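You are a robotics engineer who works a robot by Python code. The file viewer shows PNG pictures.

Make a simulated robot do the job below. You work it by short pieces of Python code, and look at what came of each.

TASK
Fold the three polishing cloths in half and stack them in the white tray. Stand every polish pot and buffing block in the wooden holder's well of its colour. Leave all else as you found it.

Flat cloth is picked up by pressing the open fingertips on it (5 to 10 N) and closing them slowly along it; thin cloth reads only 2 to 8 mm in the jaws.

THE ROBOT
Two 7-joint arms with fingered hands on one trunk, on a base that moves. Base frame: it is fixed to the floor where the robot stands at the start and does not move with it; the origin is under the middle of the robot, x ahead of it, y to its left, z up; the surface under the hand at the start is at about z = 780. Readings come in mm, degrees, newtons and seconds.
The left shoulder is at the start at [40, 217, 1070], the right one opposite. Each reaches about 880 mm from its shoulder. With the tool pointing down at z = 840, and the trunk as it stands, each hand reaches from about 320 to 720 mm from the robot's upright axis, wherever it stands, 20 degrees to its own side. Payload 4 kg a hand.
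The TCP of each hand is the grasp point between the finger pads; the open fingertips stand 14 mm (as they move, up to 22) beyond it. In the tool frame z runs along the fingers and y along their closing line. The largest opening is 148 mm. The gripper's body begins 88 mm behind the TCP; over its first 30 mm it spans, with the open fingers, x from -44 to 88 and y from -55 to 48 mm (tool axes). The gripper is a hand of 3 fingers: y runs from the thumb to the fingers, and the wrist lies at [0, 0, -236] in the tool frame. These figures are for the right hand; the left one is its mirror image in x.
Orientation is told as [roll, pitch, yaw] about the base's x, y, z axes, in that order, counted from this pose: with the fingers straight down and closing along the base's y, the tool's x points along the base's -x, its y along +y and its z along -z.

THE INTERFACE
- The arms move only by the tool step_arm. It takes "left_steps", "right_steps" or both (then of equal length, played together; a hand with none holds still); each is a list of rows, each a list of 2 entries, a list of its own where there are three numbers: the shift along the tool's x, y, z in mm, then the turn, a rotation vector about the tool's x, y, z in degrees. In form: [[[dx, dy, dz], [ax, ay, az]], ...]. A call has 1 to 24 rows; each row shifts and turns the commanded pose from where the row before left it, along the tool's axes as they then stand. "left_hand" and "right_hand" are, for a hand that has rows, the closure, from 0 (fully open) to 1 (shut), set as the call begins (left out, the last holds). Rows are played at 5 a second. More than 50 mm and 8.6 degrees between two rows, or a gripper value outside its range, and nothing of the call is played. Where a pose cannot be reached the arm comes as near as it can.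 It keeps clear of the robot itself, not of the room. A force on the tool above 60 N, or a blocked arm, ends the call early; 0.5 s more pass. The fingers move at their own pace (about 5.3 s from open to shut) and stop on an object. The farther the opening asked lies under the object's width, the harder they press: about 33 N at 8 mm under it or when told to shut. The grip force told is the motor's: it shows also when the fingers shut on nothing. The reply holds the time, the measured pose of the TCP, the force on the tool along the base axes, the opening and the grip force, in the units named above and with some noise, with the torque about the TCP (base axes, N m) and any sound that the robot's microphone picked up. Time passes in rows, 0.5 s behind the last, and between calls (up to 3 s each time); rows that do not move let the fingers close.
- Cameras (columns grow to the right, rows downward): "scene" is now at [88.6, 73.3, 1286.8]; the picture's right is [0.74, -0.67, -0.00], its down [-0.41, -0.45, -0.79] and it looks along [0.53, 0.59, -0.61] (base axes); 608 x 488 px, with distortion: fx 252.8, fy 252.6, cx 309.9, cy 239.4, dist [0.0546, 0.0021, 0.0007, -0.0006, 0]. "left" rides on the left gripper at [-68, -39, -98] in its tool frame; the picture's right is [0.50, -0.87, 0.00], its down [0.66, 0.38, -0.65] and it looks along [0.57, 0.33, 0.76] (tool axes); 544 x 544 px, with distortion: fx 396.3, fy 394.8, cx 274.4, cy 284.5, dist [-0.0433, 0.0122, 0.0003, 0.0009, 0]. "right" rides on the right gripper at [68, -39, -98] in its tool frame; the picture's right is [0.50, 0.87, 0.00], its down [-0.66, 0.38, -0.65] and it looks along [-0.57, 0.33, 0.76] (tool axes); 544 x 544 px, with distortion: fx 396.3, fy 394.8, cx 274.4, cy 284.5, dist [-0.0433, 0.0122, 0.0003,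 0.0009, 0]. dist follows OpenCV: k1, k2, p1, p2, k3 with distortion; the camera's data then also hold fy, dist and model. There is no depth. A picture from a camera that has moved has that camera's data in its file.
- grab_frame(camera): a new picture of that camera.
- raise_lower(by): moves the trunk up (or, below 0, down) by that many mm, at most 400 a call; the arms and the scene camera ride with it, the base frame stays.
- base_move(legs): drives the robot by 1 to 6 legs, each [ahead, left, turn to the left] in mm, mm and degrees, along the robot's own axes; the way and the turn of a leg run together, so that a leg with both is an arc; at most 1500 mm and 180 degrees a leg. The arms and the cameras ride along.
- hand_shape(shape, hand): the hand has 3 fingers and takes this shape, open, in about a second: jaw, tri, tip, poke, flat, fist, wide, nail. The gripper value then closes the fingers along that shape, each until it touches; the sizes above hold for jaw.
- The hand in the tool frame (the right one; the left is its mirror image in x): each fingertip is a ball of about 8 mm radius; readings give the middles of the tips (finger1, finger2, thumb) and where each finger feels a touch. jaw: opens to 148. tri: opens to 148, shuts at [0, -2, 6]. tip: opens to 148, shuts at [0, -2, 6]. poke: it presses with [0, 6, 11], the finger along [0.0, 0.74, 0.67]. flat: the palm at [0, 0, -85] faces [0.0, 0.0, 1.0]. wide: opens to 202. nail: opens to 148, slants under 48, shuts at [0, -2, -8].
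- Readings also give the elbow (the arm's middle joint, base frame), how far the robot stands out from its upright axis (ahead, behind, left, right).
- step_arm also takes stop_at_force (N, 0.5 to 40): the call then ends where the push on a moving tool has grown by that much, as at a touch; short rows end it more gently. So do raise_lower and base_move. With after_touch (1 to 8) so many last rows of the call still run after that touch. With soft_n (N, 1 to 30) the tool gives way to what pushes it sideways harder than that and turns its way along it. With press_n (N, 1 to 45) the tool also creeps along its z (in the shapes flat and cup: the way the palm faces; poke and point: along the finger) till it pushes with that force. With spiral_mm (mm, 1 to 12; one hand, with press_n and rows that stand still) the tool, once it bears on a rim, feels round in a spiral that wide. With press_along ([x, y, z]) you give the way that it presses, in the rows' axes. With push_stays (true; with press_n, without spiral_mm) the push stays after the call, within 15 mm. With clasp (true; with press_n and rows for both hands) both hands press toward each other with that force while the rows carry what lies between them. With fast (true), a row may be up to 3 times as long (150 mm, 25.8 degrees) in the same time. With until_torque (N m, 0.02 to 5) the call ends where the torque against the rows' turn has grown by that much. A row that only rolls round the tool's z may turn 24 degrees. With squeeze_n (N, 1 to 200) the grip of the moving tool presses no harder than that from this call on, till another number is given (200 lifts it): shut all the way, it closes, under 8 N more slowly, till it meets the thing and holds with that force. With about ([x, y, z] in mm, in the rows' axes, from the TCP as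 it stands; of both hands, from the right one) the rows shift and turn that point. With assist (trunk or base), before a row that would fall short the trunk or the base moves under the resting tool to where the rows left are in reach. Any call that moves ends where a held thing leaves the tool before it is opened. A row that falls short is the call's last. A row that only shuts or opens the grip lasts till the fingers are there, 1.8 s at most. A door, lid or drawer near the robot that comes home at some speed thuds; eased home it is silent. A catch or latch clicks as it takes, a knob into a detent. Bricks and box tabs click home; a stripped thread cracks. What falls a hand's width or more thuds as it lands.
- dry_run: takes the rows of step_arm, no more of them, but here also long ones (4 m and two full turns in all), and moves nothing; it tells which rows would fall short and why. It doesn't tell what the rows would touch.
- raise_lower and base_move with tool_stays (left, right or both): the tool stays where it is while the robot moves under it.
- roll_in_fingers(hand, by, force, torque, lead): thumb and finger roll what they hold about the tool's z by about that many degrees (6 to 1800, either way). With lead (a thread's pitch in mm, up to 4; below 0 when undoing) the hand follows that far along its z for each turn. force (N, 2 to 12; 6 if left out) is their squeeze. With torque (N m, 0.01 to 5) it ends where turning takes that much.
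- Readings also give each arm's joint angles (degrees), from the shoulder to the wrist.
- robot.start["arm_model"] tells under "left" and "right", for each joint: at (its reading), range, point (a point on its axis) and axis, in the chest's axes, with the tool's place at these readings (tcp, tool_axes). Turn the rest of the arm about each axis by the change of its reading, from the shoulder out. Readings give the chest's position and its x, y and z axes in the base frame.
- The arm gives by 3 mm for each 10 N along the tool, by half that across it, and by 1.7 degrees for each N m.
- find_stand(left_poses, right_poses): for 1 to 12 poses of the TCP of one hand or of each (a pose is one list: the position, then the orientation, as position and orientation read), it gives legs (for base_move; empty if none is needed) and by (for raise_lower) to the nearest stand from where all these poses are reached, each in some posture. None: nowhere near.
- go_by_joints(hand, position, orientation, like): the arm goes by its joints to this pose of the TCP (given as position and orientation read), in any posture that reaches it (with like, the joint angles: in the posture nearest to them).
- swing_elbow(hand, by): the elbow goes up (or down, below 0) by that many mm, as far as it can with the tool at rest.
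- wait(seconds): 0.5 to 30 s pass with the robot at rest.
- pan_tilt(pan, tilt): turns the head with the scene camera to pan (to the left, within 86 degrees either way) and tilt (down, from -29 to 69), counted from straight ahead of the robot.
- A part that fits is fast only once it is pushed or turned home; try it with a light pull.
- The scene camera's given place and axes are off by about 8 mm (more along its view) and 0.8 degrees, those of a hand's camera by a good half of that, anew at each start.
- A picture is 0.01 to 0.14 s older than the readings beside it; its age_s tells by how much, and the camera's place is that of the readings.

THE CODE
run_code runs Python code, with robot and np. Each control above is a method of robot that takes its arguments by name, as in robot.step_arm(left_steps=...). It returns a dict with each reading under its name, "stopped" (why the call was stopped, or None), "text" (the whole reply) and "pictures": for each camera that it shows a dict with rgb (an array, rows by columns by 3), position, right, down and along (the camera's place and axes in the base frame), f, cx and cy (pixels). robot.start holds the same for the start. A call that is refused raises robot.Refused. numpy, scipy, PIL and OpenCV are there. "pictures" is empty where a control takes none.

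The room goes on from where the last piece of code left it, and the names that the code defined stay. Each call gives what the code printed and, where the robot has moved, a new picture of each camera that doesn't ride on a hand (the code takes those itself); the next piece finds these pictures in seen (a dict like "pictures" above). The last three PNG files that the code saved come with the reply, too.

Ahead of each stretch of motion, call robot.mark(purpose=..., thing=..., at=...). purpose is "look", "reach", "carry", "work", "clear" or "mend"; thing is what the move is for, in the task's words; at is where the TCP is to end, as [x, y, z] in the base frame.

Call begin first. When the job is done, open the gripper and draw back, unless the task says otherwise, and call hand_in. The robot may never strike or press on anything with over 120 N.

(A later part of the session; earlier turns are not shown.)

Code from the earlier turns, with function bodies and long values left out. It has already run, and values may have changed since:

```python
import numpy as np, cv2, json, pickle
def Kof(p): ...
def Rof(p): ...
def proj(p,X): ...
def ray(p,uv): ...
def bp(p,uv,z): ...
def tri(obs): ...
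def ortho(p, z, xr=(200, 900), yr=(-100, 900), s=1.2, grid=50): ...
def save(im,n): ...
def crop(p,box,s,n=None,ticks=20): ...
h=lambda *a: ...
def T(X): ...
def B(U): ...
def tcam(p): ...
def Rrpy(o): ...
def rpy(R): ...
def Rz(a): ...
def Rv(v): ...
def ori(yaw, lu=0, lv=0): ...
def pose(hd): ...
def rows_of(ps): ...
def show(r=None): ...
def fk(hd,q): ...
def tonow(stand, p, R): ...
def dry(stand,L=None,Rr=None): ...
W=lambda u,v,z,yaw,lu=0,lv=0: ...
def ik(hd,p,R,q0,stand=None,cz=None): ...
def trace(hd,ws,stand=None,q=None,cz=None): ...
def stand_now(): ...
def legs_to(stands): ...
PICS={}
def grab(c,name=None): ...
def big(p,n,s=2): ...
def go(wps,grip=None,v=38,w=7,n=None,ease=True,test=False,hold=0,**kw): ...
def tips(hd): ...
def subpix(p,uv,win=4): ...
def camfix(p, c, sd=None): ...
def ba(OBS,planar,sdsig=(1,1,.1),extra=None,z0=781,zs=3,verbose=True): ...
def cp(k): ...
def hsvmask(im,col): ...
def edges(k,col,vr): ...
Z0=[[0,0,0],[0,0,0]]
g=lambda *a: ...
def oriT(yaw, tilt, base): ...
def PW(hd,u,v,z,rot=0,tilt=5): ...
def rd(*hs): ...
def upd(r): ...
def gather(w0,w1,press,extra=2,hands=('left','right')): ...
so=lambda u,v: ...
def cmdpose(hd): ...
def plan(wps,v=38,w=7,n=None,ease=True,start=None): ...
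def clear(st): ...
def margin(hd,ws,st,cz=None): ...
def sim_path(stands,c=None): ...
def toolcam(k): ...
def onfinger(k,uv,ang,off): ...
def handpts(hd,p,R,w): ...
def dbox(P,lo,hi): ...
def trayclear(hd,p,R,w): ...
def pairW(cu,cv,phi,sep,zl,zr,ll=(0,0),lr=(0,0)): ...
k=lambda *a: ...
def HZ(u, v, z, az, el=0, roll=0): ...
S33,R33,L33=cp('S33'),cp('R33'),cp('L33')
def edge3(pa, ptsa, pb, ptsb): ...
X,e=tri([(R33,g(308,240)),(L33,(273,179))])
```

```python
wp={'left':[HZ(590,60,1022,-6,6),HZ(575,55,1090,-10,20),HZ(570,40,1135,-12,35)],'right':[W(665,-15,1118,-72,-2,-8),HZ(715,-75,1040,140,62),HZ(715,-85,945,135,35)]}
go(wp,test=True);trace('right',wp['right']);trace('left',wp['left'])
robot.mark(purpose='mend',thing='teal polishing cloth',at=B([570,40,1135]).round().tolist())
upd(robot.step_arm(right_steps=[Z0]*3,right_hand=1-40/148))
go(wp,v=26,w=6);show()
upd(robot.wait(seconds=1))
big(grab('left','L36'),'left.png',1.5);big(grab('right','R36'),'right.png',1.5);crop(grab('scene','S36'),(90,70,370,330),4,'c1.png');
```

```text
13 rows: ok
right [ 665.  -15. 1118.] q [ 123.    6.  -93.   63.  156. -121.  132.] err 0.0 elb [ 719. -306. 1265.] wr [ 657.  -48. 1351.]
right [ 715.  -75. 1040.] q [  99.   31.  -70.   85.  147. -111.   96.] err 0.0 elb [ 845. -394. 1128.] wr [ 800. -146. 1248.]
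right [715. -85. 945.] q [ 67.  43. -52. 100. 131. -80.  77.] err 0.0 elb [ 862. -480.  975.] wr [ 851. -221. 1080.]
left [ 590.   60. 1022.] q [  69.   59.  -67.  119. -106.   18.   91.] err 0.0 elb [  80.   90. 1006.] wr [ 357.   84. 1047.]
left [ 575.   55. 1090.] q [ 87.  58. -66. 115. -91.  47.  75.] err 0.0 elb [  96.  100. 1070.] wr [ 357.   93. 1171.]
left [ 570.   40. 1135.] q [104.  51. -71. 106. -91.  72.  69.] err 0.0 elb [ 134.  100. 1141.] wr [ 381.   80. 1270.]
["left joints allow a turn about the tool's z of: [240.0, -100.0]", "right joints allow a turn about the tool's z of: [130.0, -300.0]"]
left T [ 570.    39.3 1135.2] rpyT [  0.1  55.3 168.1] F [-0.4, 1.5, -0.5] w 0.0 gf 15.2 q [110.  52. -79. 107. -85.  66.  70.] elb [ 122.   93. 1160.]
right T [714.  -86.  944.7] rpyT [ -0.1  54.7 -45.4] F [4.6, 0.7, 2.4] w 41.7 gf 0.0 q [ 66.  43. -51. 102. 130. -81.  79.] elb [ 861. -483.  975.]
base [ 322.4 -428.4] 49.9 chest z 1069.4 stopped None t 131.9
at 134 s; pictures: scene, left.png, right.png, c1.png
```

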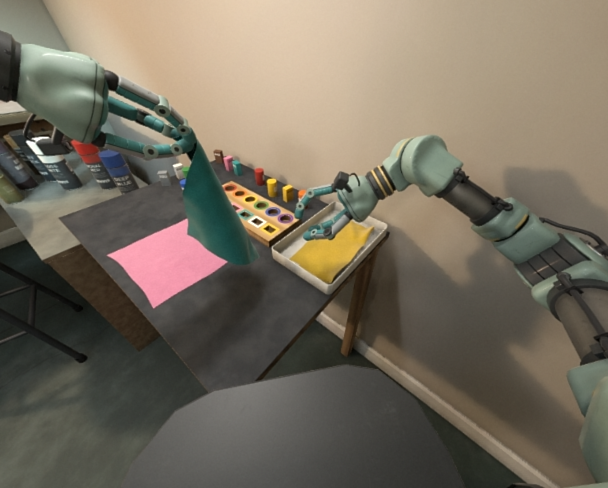

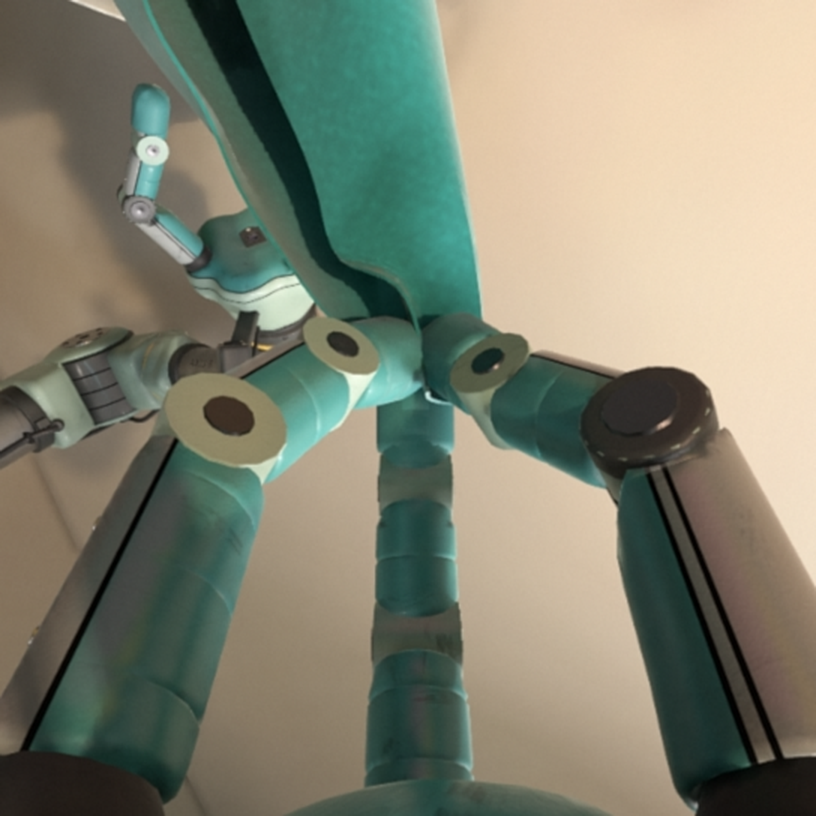

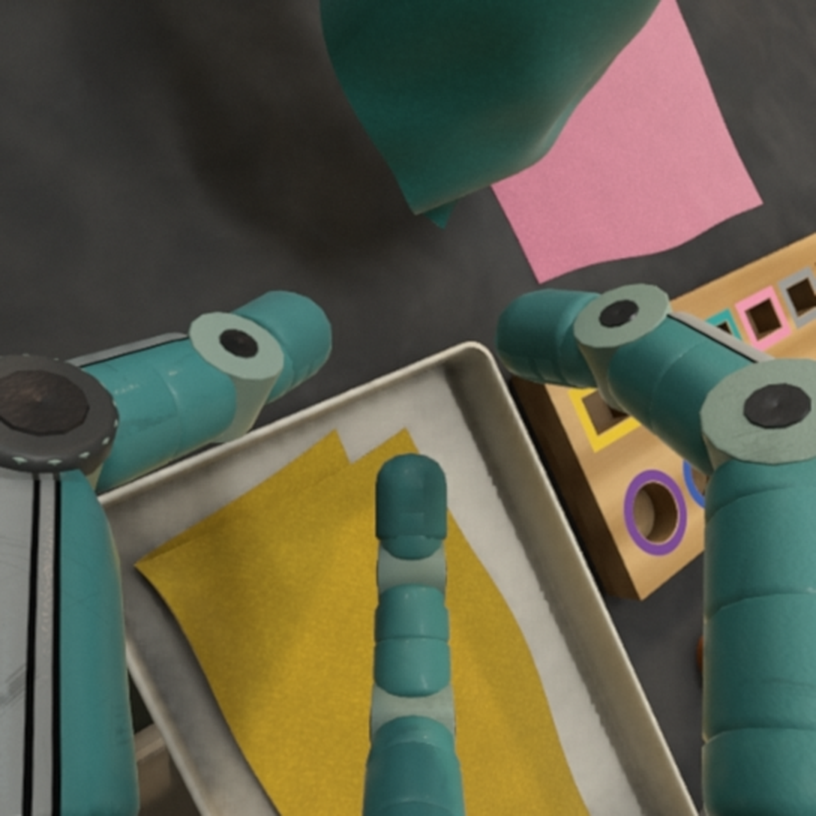

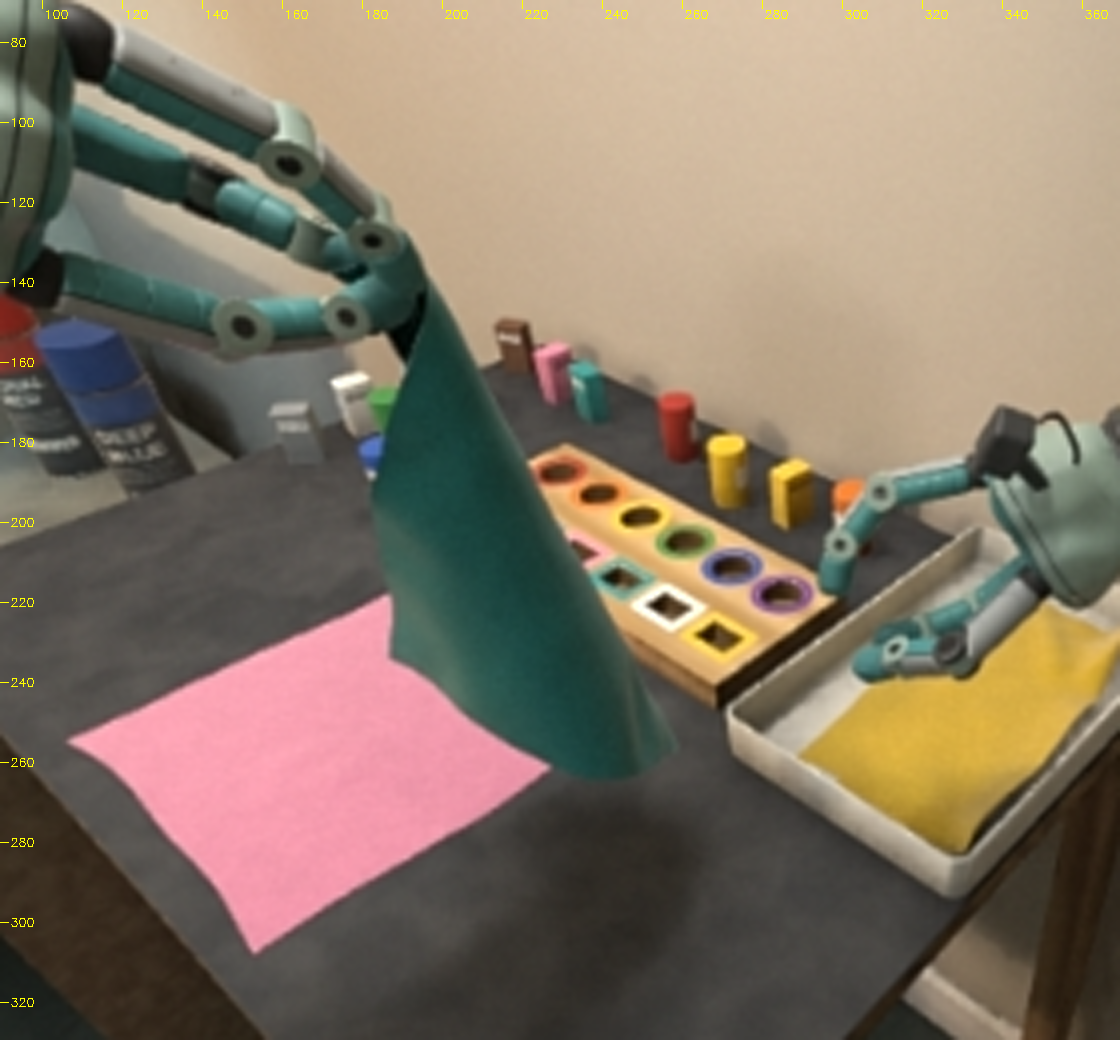

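```python
S36,R36,L36=cp('S36'),cp('R36'),cp('L36');pl_=tips('left').mean(0);print(pl_,T(R36['position']))
for n,ob in {'a':[(S36,(259,257)),(R36,g(416,213))],'b':[(S36,(259,257)),(R36,g(443,228))]}.items():
    X,e=tri(ob);print(n,T(X),e,np.linalg.norm(T(X)-pl_))
for z in (820,860,890,910,930): X=T(bp(S36,(187,234),z));print(z,X,np.linalg.norm(X-pl_).round())
crop(PICS['S36'],(170,120,280,280),6,'c1.png',10);crop(PICS['R36'],(190,0,460,180),4,'c2.png');crop(PICS['L36'],(40,0,350,280),3.5,'c3.png');
```

```text
[ 576.2   38.4 1131.2] [ 711.4 -141.5 1056.9]
a [636.7   1.  849.7] [0.7, 0.7] 290.2953024623503
b [643.5  13.8 839.3] [4.2, 4.2] 300.5536109163859
820 [586.8 236.8 820. ] 369.0
860 [570.1 186.2 860. ] 309.0
890 [557.6 148.2 890. ] 266.0
910 [549.2 122.9 910. ] 238.0
930 [540.9  97.6 930. ] 213.0
at 134 s; pictures: c1.png, c2.png, c3.png
```

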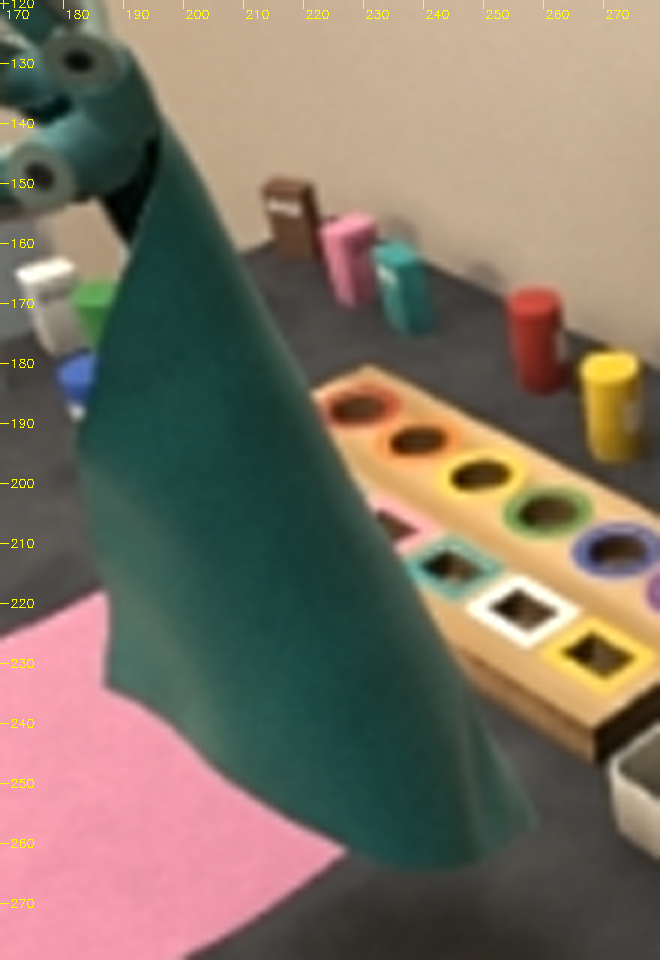

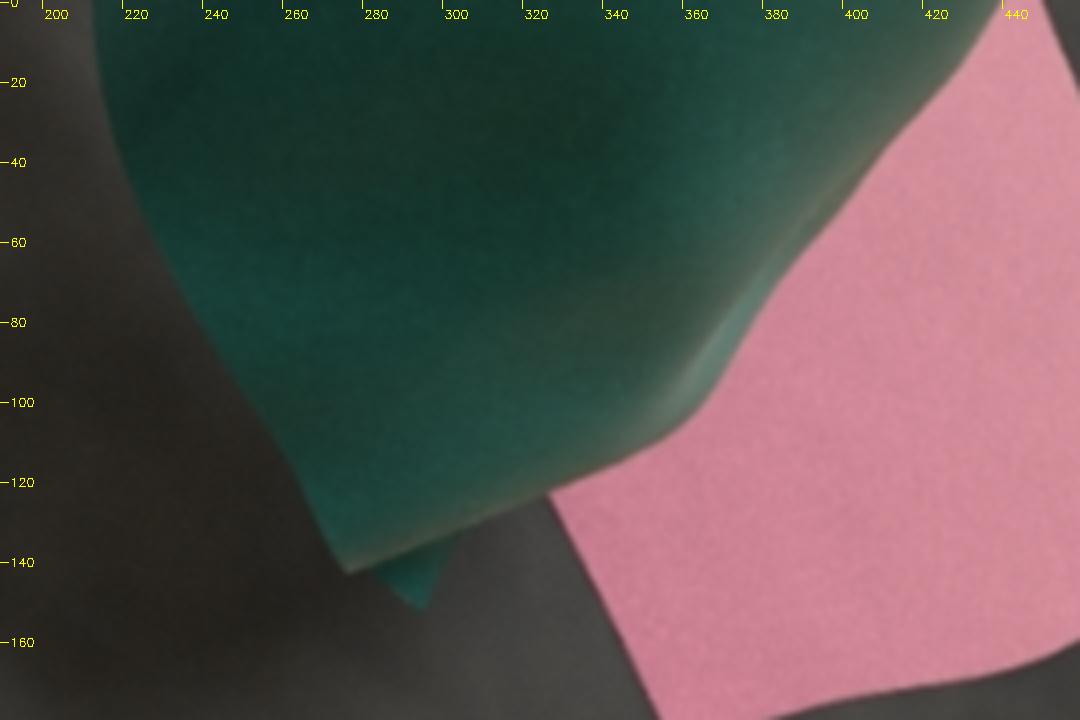

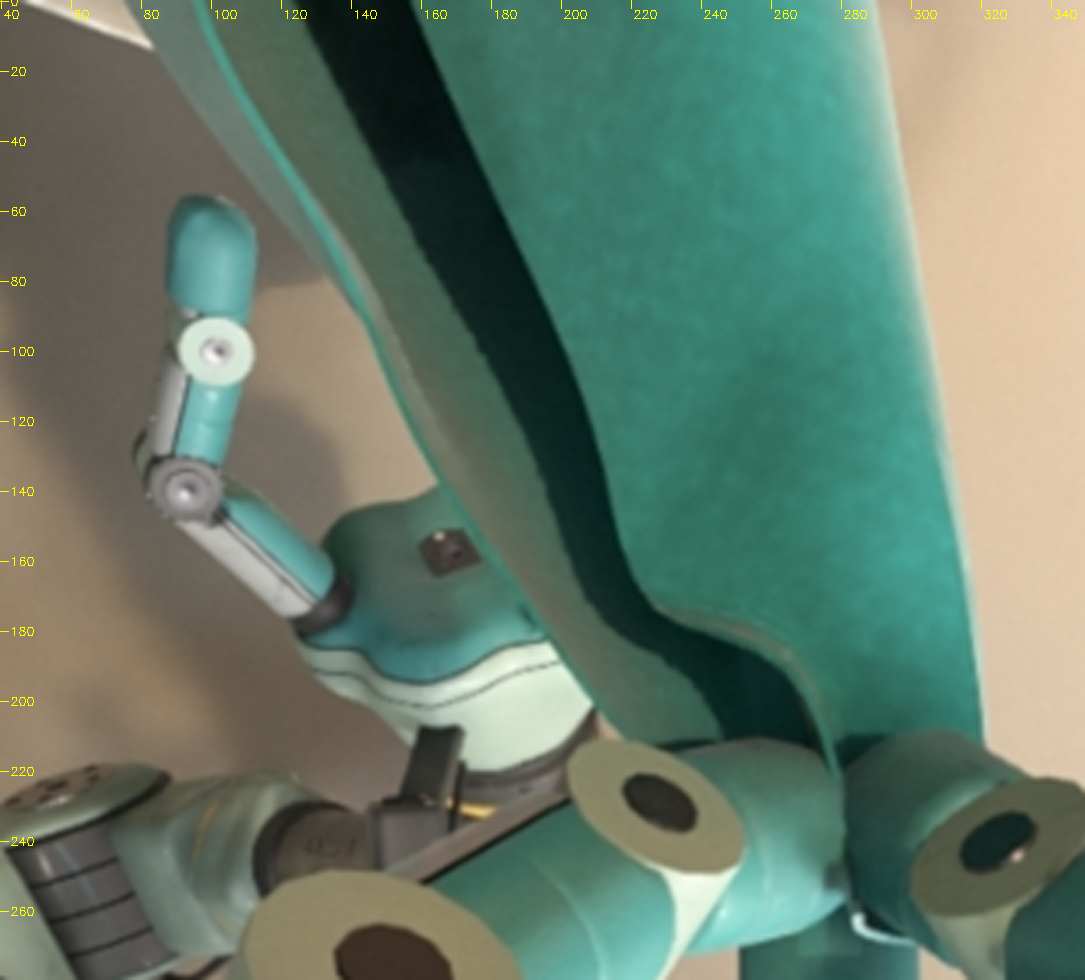

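```python
wp={'left':[W(545,20,1140,115,-32,-4),W(522,0,1142,48,-20,-14)],'right':[HZ(705,-95,935,142,26),HZ(690,-100,928,150,15)]}
go(wp,test=True);trace('right',wp['right']);trace('left',wp['left'])
robot.mark(purpose='mend',thing='teal polishing cloth',at=B([600,-45,915]).round().tolist())
go(wp,v=26,w=6.5);show()
upd(robot.wait(seconds=1))
big(grab('left','L37'),'left.png',1.5);big(grab('right','R37'),'right.png',1.5);crop(grab('scene','S37'),(90,70,370,350),4,'c1.png');
```

```text
21 rows: ok
right [705. -95. 935.] q [ 59.  41. -46.  97. 139. -82.  65.] err 0.0 elb [ 851. -485.  938.] wr [ 872. -225. 1038.]
right [ 690. -100.  928.] q [ 53.  37. -41.  90. 151. -88.  53.] err 0.0 elb [ 834. -475.  904.] wr [ 887. -214.  989.]
left [ 545.   20. 1140.] q [129.  42. -93. 105. -94.  89.  16.] err 0.0 elb [ 160.   58. 1254.] wr [ 420.    4. 1339.]
left [ 522.   -0. 1142.] q [ 140.   35. -101.  107.  -96.   98.  -51.] err 0.0 elb [ 178.   20. 1309.] wr [ 442.  -56. 1357.]
["left joints allow a turn about the tool's z of: [120.0, -250.0]", "right joints allow a turn about the tool's z of: [130.0, -280.0]"]
left T [ 522.5   -0.6 1141.6] rpyT [ -5.8 -23.7  49. ] F [-0.2, 0.2, -0.5] w 0.0 gf 15.2 q [138.  35. -98. 108. -98. 101. -51.] elb [ 178.   25. 1304.]
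right T [ 691.1 -100.9  929.5] rpyT [  0.4  75.1 -29.9] F [4.1, 0.7, 3.1] w 41.7 gf 0.0 q [ 53.  39. -42.  91. 152. -86.  52.] elb [ 836. -481.  909.]
base [ 322.4 -428.4] 49.9 chest z 1069.3 stopped None t 139.4
at 141 s; pictures: scene, left.png, right.png, c1.png
```

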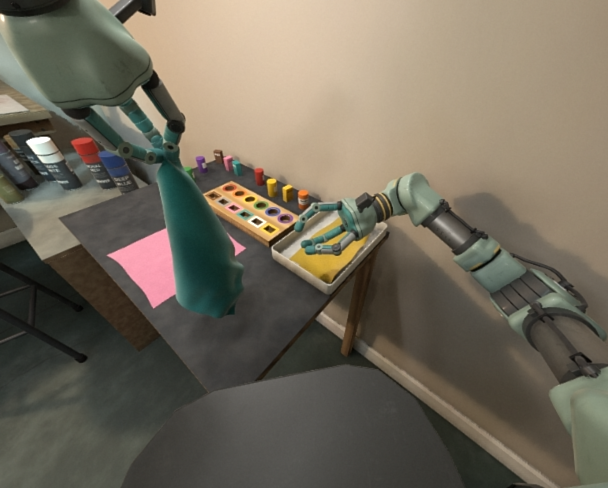

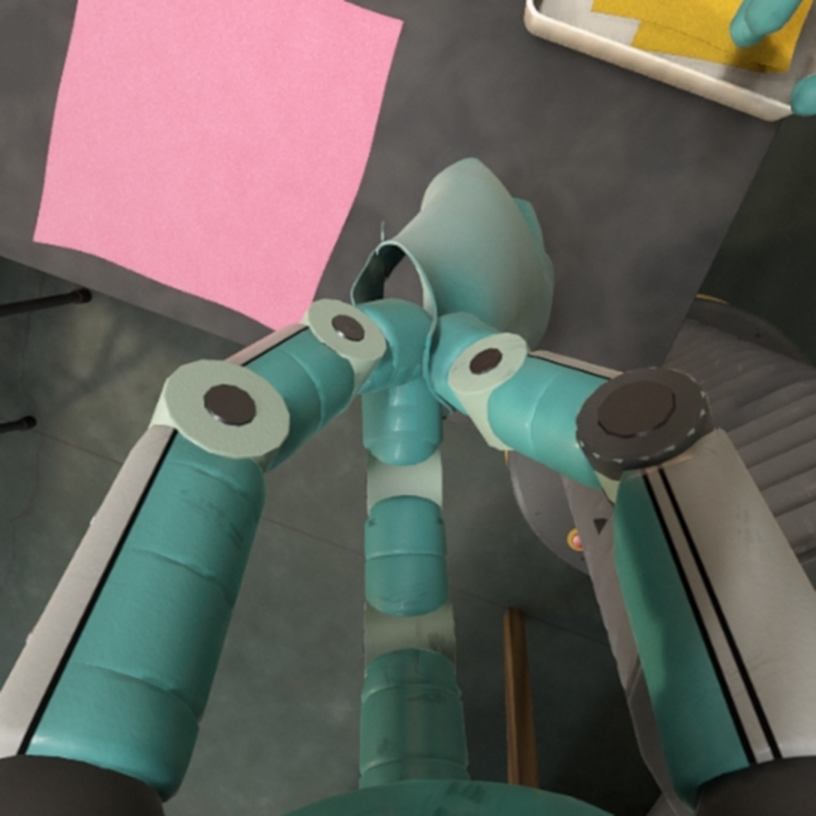

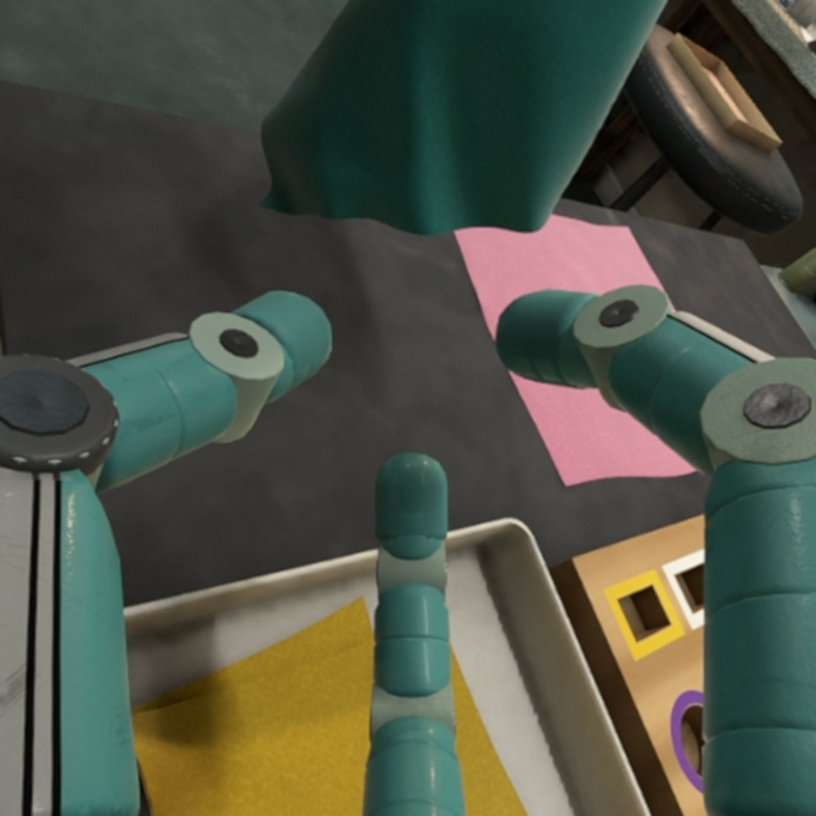

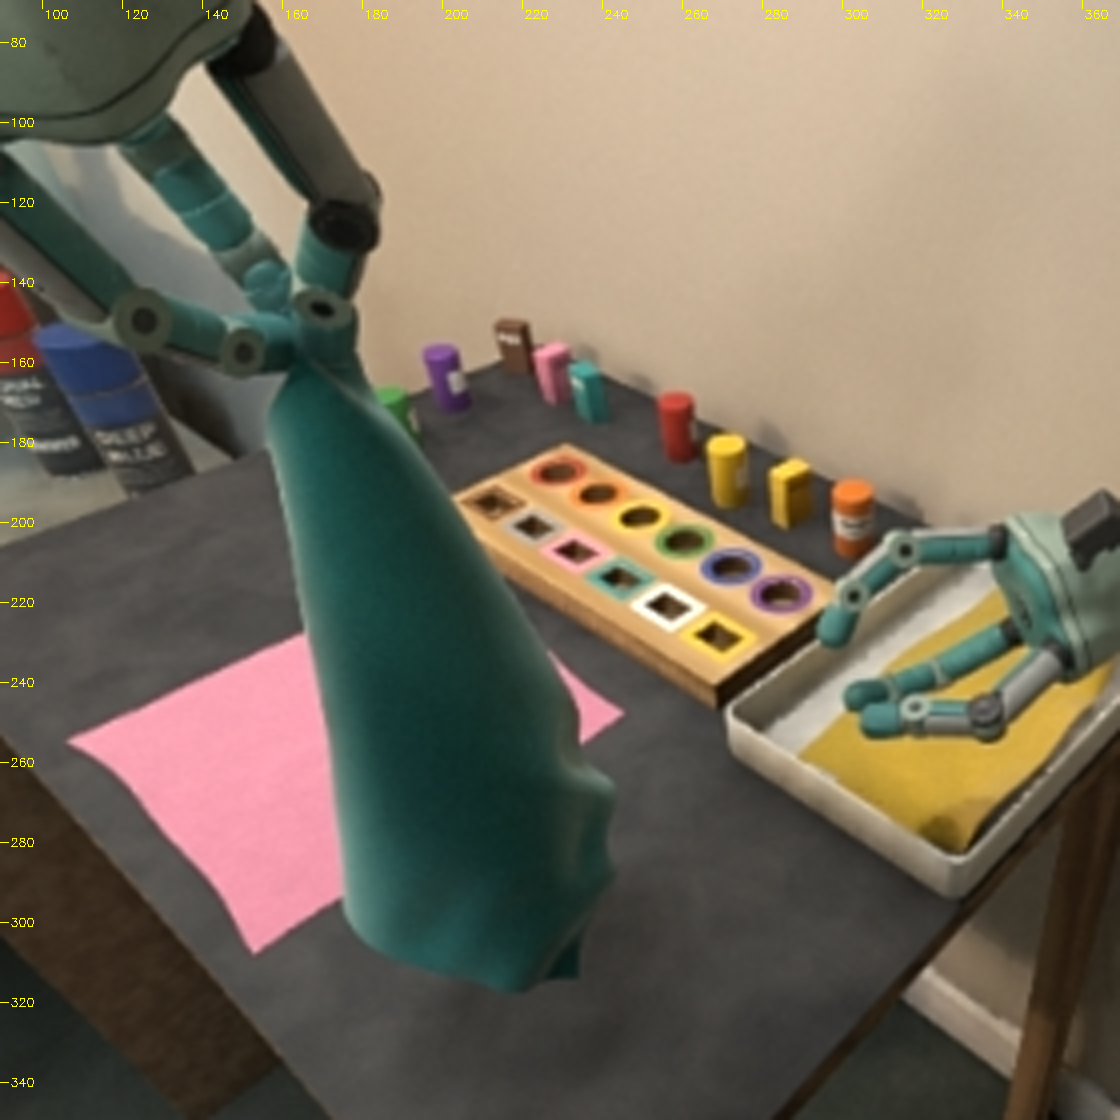

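```python
S37,R37,L37=cp('S37'),cp('R37'),cp('L37');pl_=tips('left').mean(0);print(pl_,T(R37['position']),T(L37['position']))
for n,ob in {'a':[(L37,g(472,157)),(R37,g(541,229))],'a3':[(L37,g(472,157)),(R37,g(541,229)),(S37,(234,250))],'b':[(L37,g(525,200)),(R37,g(430,234)),(S37,(243,266))],'diag':[(S37,(234,314)),(R37,g(262,203))]}.items():
    X,e=tri(ob);print(n,T(X),e,np.linalg.norm(T(X)-pl_))
for z in (880,900,920,940,980): X=T(bp(L37,g(383,222),z));print(z,X,np.linalg.norm(X-pl_).round(),T(bp(L37,g(425,192),z)))
crop(PICS['L37'],(210,85,390,260),6,'c1.png',10);crop(PICS['R37'],(160,0,460,180),4,'c2.png');crop(PICS['S37'],(150,150,260,330),6,'c3.png',10);
```

```text
[ 527.3    2.2 1137.3] [ 734.8 -173.6 1020.9] [ 556.2   -3.9 1264.1]
a [593.6  21.5 902. ] [0.6, 0.6] 245.26988794007818
a3 [592.4  21.3 898.3] [2.2, 3.0, 4.0] 248.41427996074222
b [582.2 -16.7 878.5] [2.5, 1.9, 0.8] 265.28284227223037
diag [513.8 -57.9 821.8] [0.5, 0.5] 321.4567225263056
880 [543.5  62.1 880. ] 265.0 [568.6  43.3 880. ]
900 [544.2  58.7 900. ] 245.0 [568.   40.8 900. ]
920 [544.8  55.2 920. ] 224.0 [567.4  38.3 920. ]
940 [545.5  51.8 940. ] 204.0 [566.7  35.9 940. ]
980 [546.8  44.9 980. ] 164.0 [565.4  31.  980. ]
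at 141 s; pictures: c1.png, c2.png, c3.png
```

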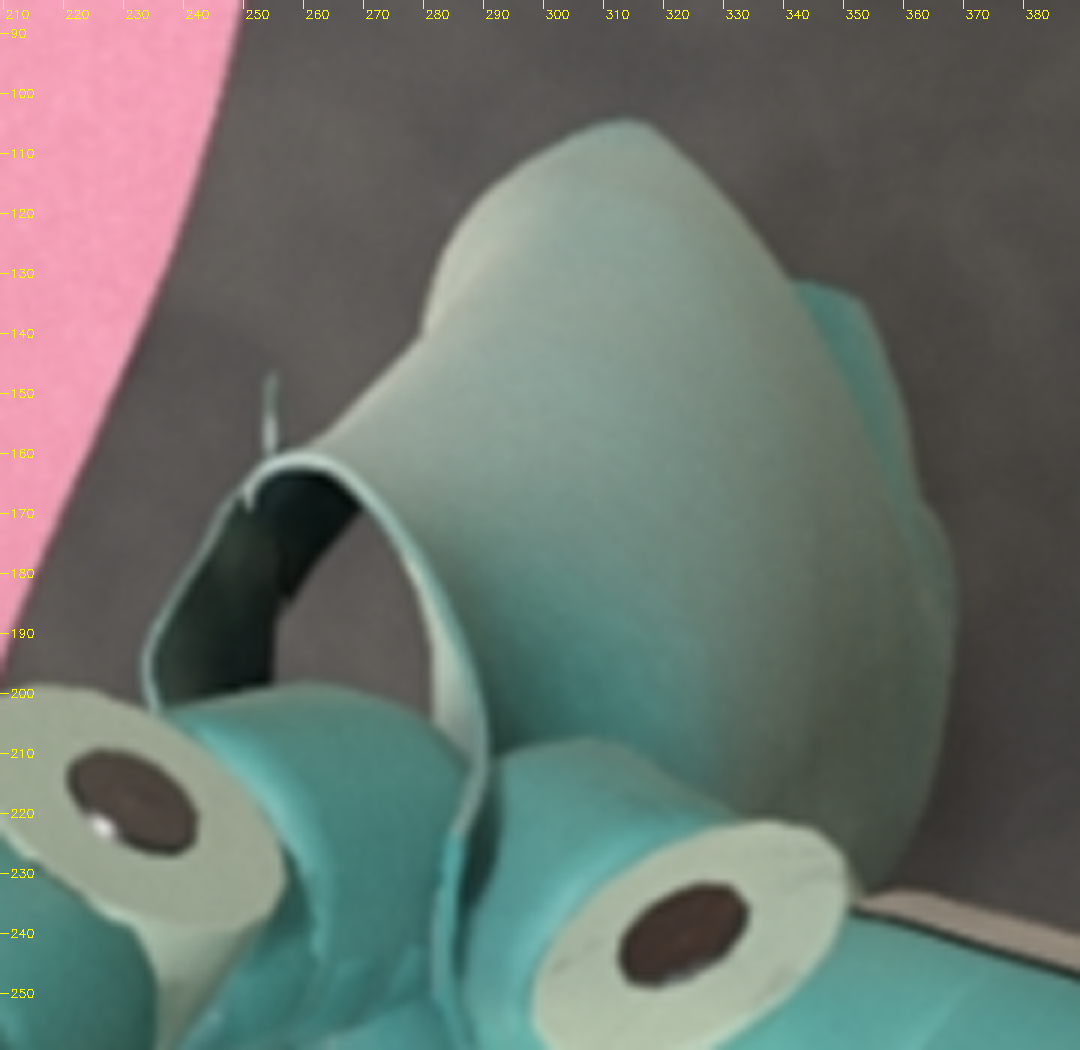

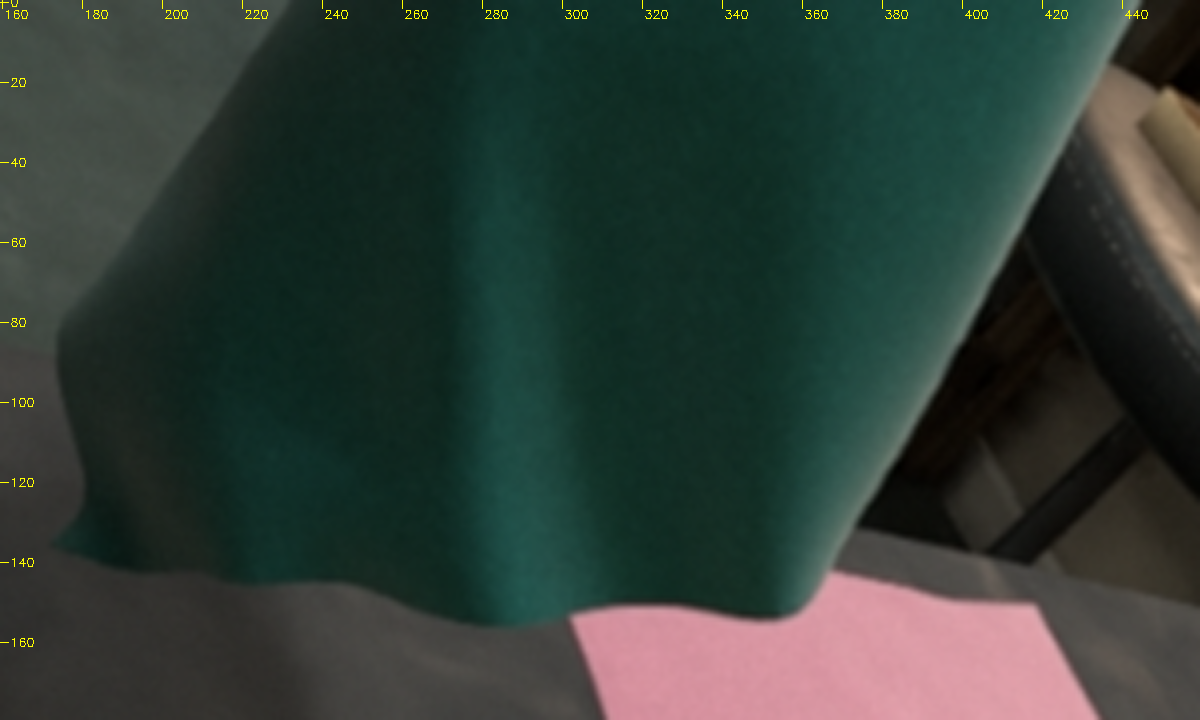

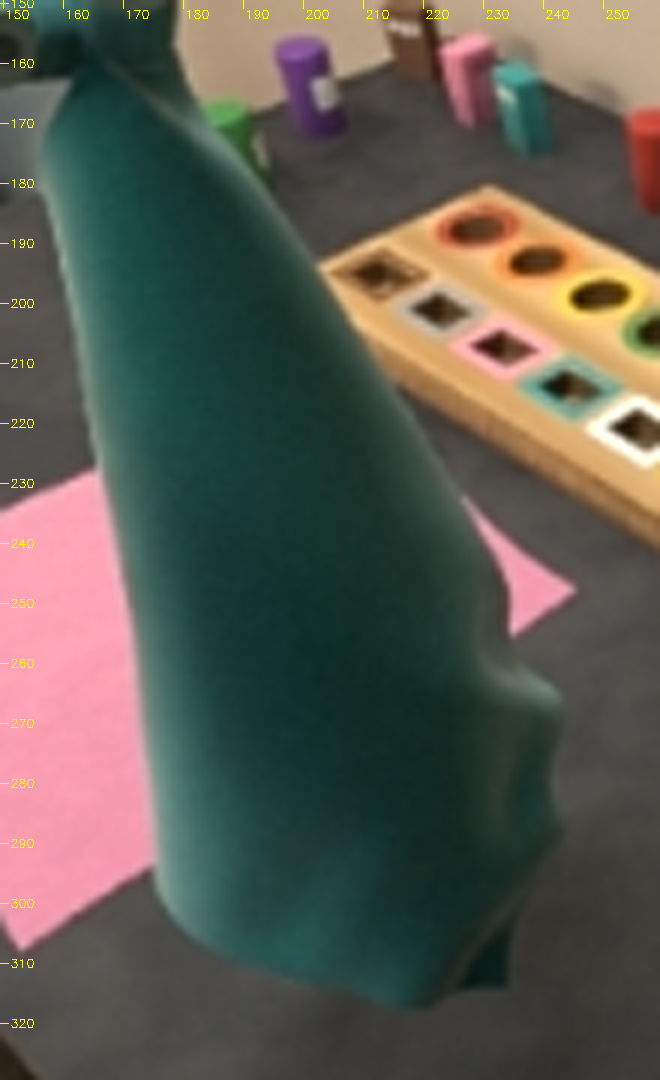

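```python
wp={'left':[HZ(492,-88,1140,-82,33)],'right':[HZ(660,-85,932,172,15)]}
go(wp,test=True);trace('right',wp['right']+[HZ(550,-50,918,190,12)]);trace('left',wp['left'])
robot.mark(purpose='mend',thing='teal polishing cloth',at=B([555,-48,915]).round().tolist())
go(wp,v=22,w=6);show()
upd(robot.wait(seconds=1))
big(grab('left','L38'),'left.png',1.5);big(grab('right','R38'),'right.png',1.5);crop(grab('scene','S38'),(90,90,370,370),4,'c1.png');
```

```text
15 rows: ok
right [660. -85. 932.] q [  56.   17.  -28.   72.  164. -132.   72.] err 6.4 elb [ 782. -364.  892.] wr [ 882. -124.  995.]
right [550. -50. 918.] q [  56.    2.  -34.   65.  164. -136.   70.] err 19.2 elb [ 718. -294.  888.] wr [772. -33. 973.]
left [ 492.  -88. 1140.] q [118.  40. -98.  90. -47. 108. -21.] err 0.0 elb [ 193.   81. 1208.] wr [ 465.  108. 1268.]
["left joints allow a turn about the tool's z of: [170.0, -220.0]", "right joints allow a turn about the tool's z of: [0.0, 0.0]"]
left T [ 491.5  -86.2 1138.6] rpyT [ 0.  56.7 97.9] F [0.7, 0.8, 1.3] w 0.0 gf 15.3 q [117.  40. -95.  90. -48. 108. -19.] elb [ 190.   85. 1203.]
right T [666.8 -84.5 926.6] rpyT [ -1.1  75.1 -12.7] F [2.4, 0.3, 3.3] w 41.7 gf 0.2 q [  55.   19.  -27.   73.  164. -130.   71.] elb [ 784. -373.  888.]
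base [ 322.4 -428.4] 49.9 chest z 1068.3 stopped None t 145.5
at 149 s; pictures: scene, left.png, right.png, c1.png
```

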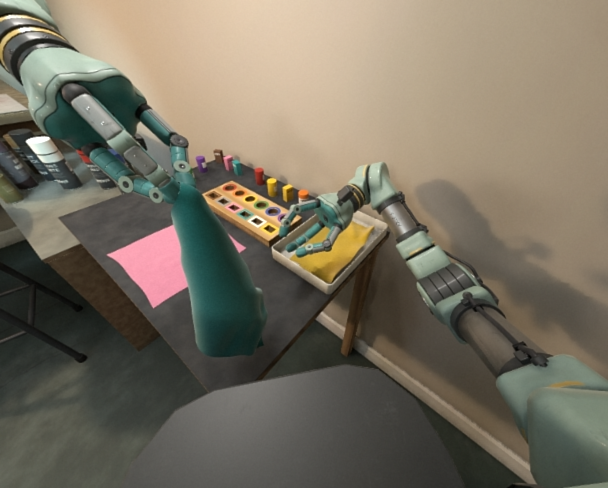

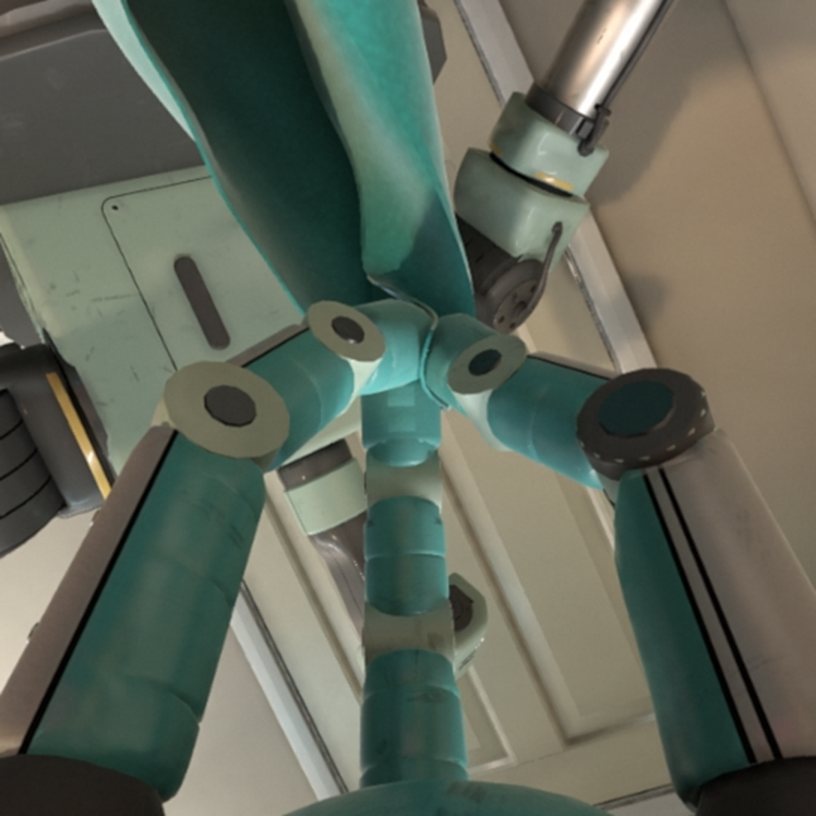

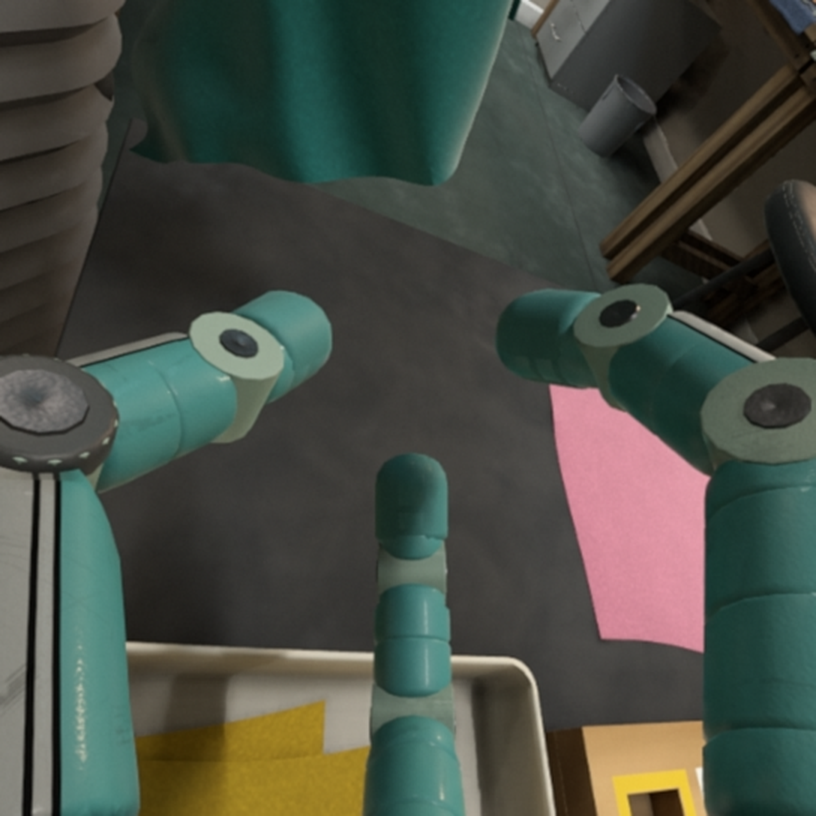

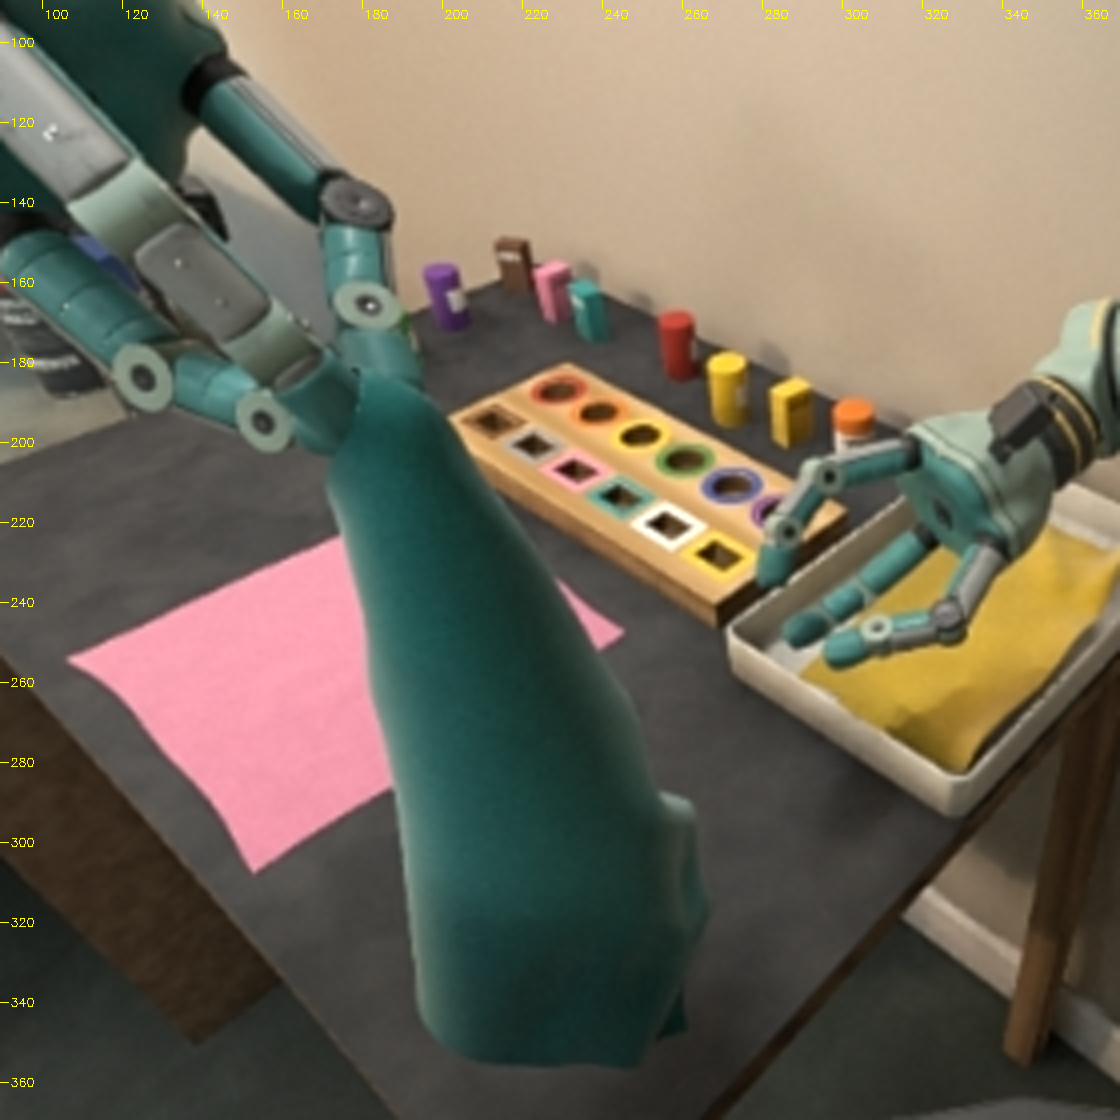

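```python
wp={'left':[HZ(560,-20,1142,-25,33),HZ(615,35,1142,40,33)],'right':[HZ(685,-115,940,152,22),HZ(672,-135,940,133,22)]}
go(wp,test=True);trace('right',wp['right']);trace('left',wp['left'])
```

```text
19 rows: ok
right [ 685. -115.  940.] q [  48.   25.  -18.   94.  147. -118.   82.] err 0.0 elb [ 796. -428.  863.] wr [ 878. -218. 1028.]
right [ 672. -135.  940.] q [  36.   25.   -7.  117.  127. -108.   97.] err 0.0 elb [ 768. -468.  815.] wr [ 821. -295. 1028.]
left [ 560.  -20. 1142.] q [ 128.   52. -103.  109.  -55.   52.   50.] err 0.0 elb [ 107.   70. 1217.] wr [ 381.   64. 1270.]
left [ 615.   35. 1142.] q [ 133.   31. -103.  120. -135.   84.  152.] err 0.0 elb [ 215.   35. 1289.] wr [ 464.  -92. 1270.]
at 149 s; pictures: scene
```

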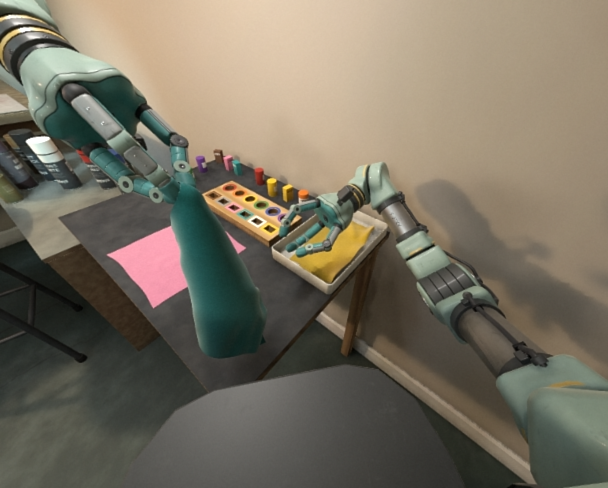

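```python
wp={'left':[HZ(560,-20,1142,-25,33),HZ(622,35,1142,33,33)],'right':[HZ(688,-112,945,152,24),HZ(685,-128,945,133,25)]}
robot.mark(purpose='mend',thing='teal polishing cloth',at=B([622,35,1142]).round().tolist())
go(wp,v=22,w=6);show()
upd(robot.wait(seconds=1))
big(grab('left','L39'),'left.png',1.5);big(grab('right','R39'),'right.png',1.5);crop(grab('scene','S39'),(110,60,390,340),4,'c1.png');
```

```text
["left joints allow a turn about the tool's z of: [350.0, -60.0]", "right joints allow a turn about the tool's z of: [140.0, -300.0]"]
left T [ 622.4   33.9 1142. ] rpyT [   0.3   57.  -146.5] F [-1.2, 0.4, -0.1] w 0.0 gf 15.6 q [ 148.   28. -123.  119. -122.   56.  162.] elb [ 190.  -14. 1343.]
right T [ 685.4 -129.6  947.3] rpyT [  0.3  64.8 -46. ] F [4.9, 1.1, 2.2] w 41.7 gf 0.0 q [  41.   30.  -12.  114.  128. -105.   95.] elb [ 794. -473.  846.]
base [ 322.4 -428.4] 49.9 chest z 1068.6 stopped None t 154.3
at 157 s; pictures: scene, left.png, right.png, c1.png
```

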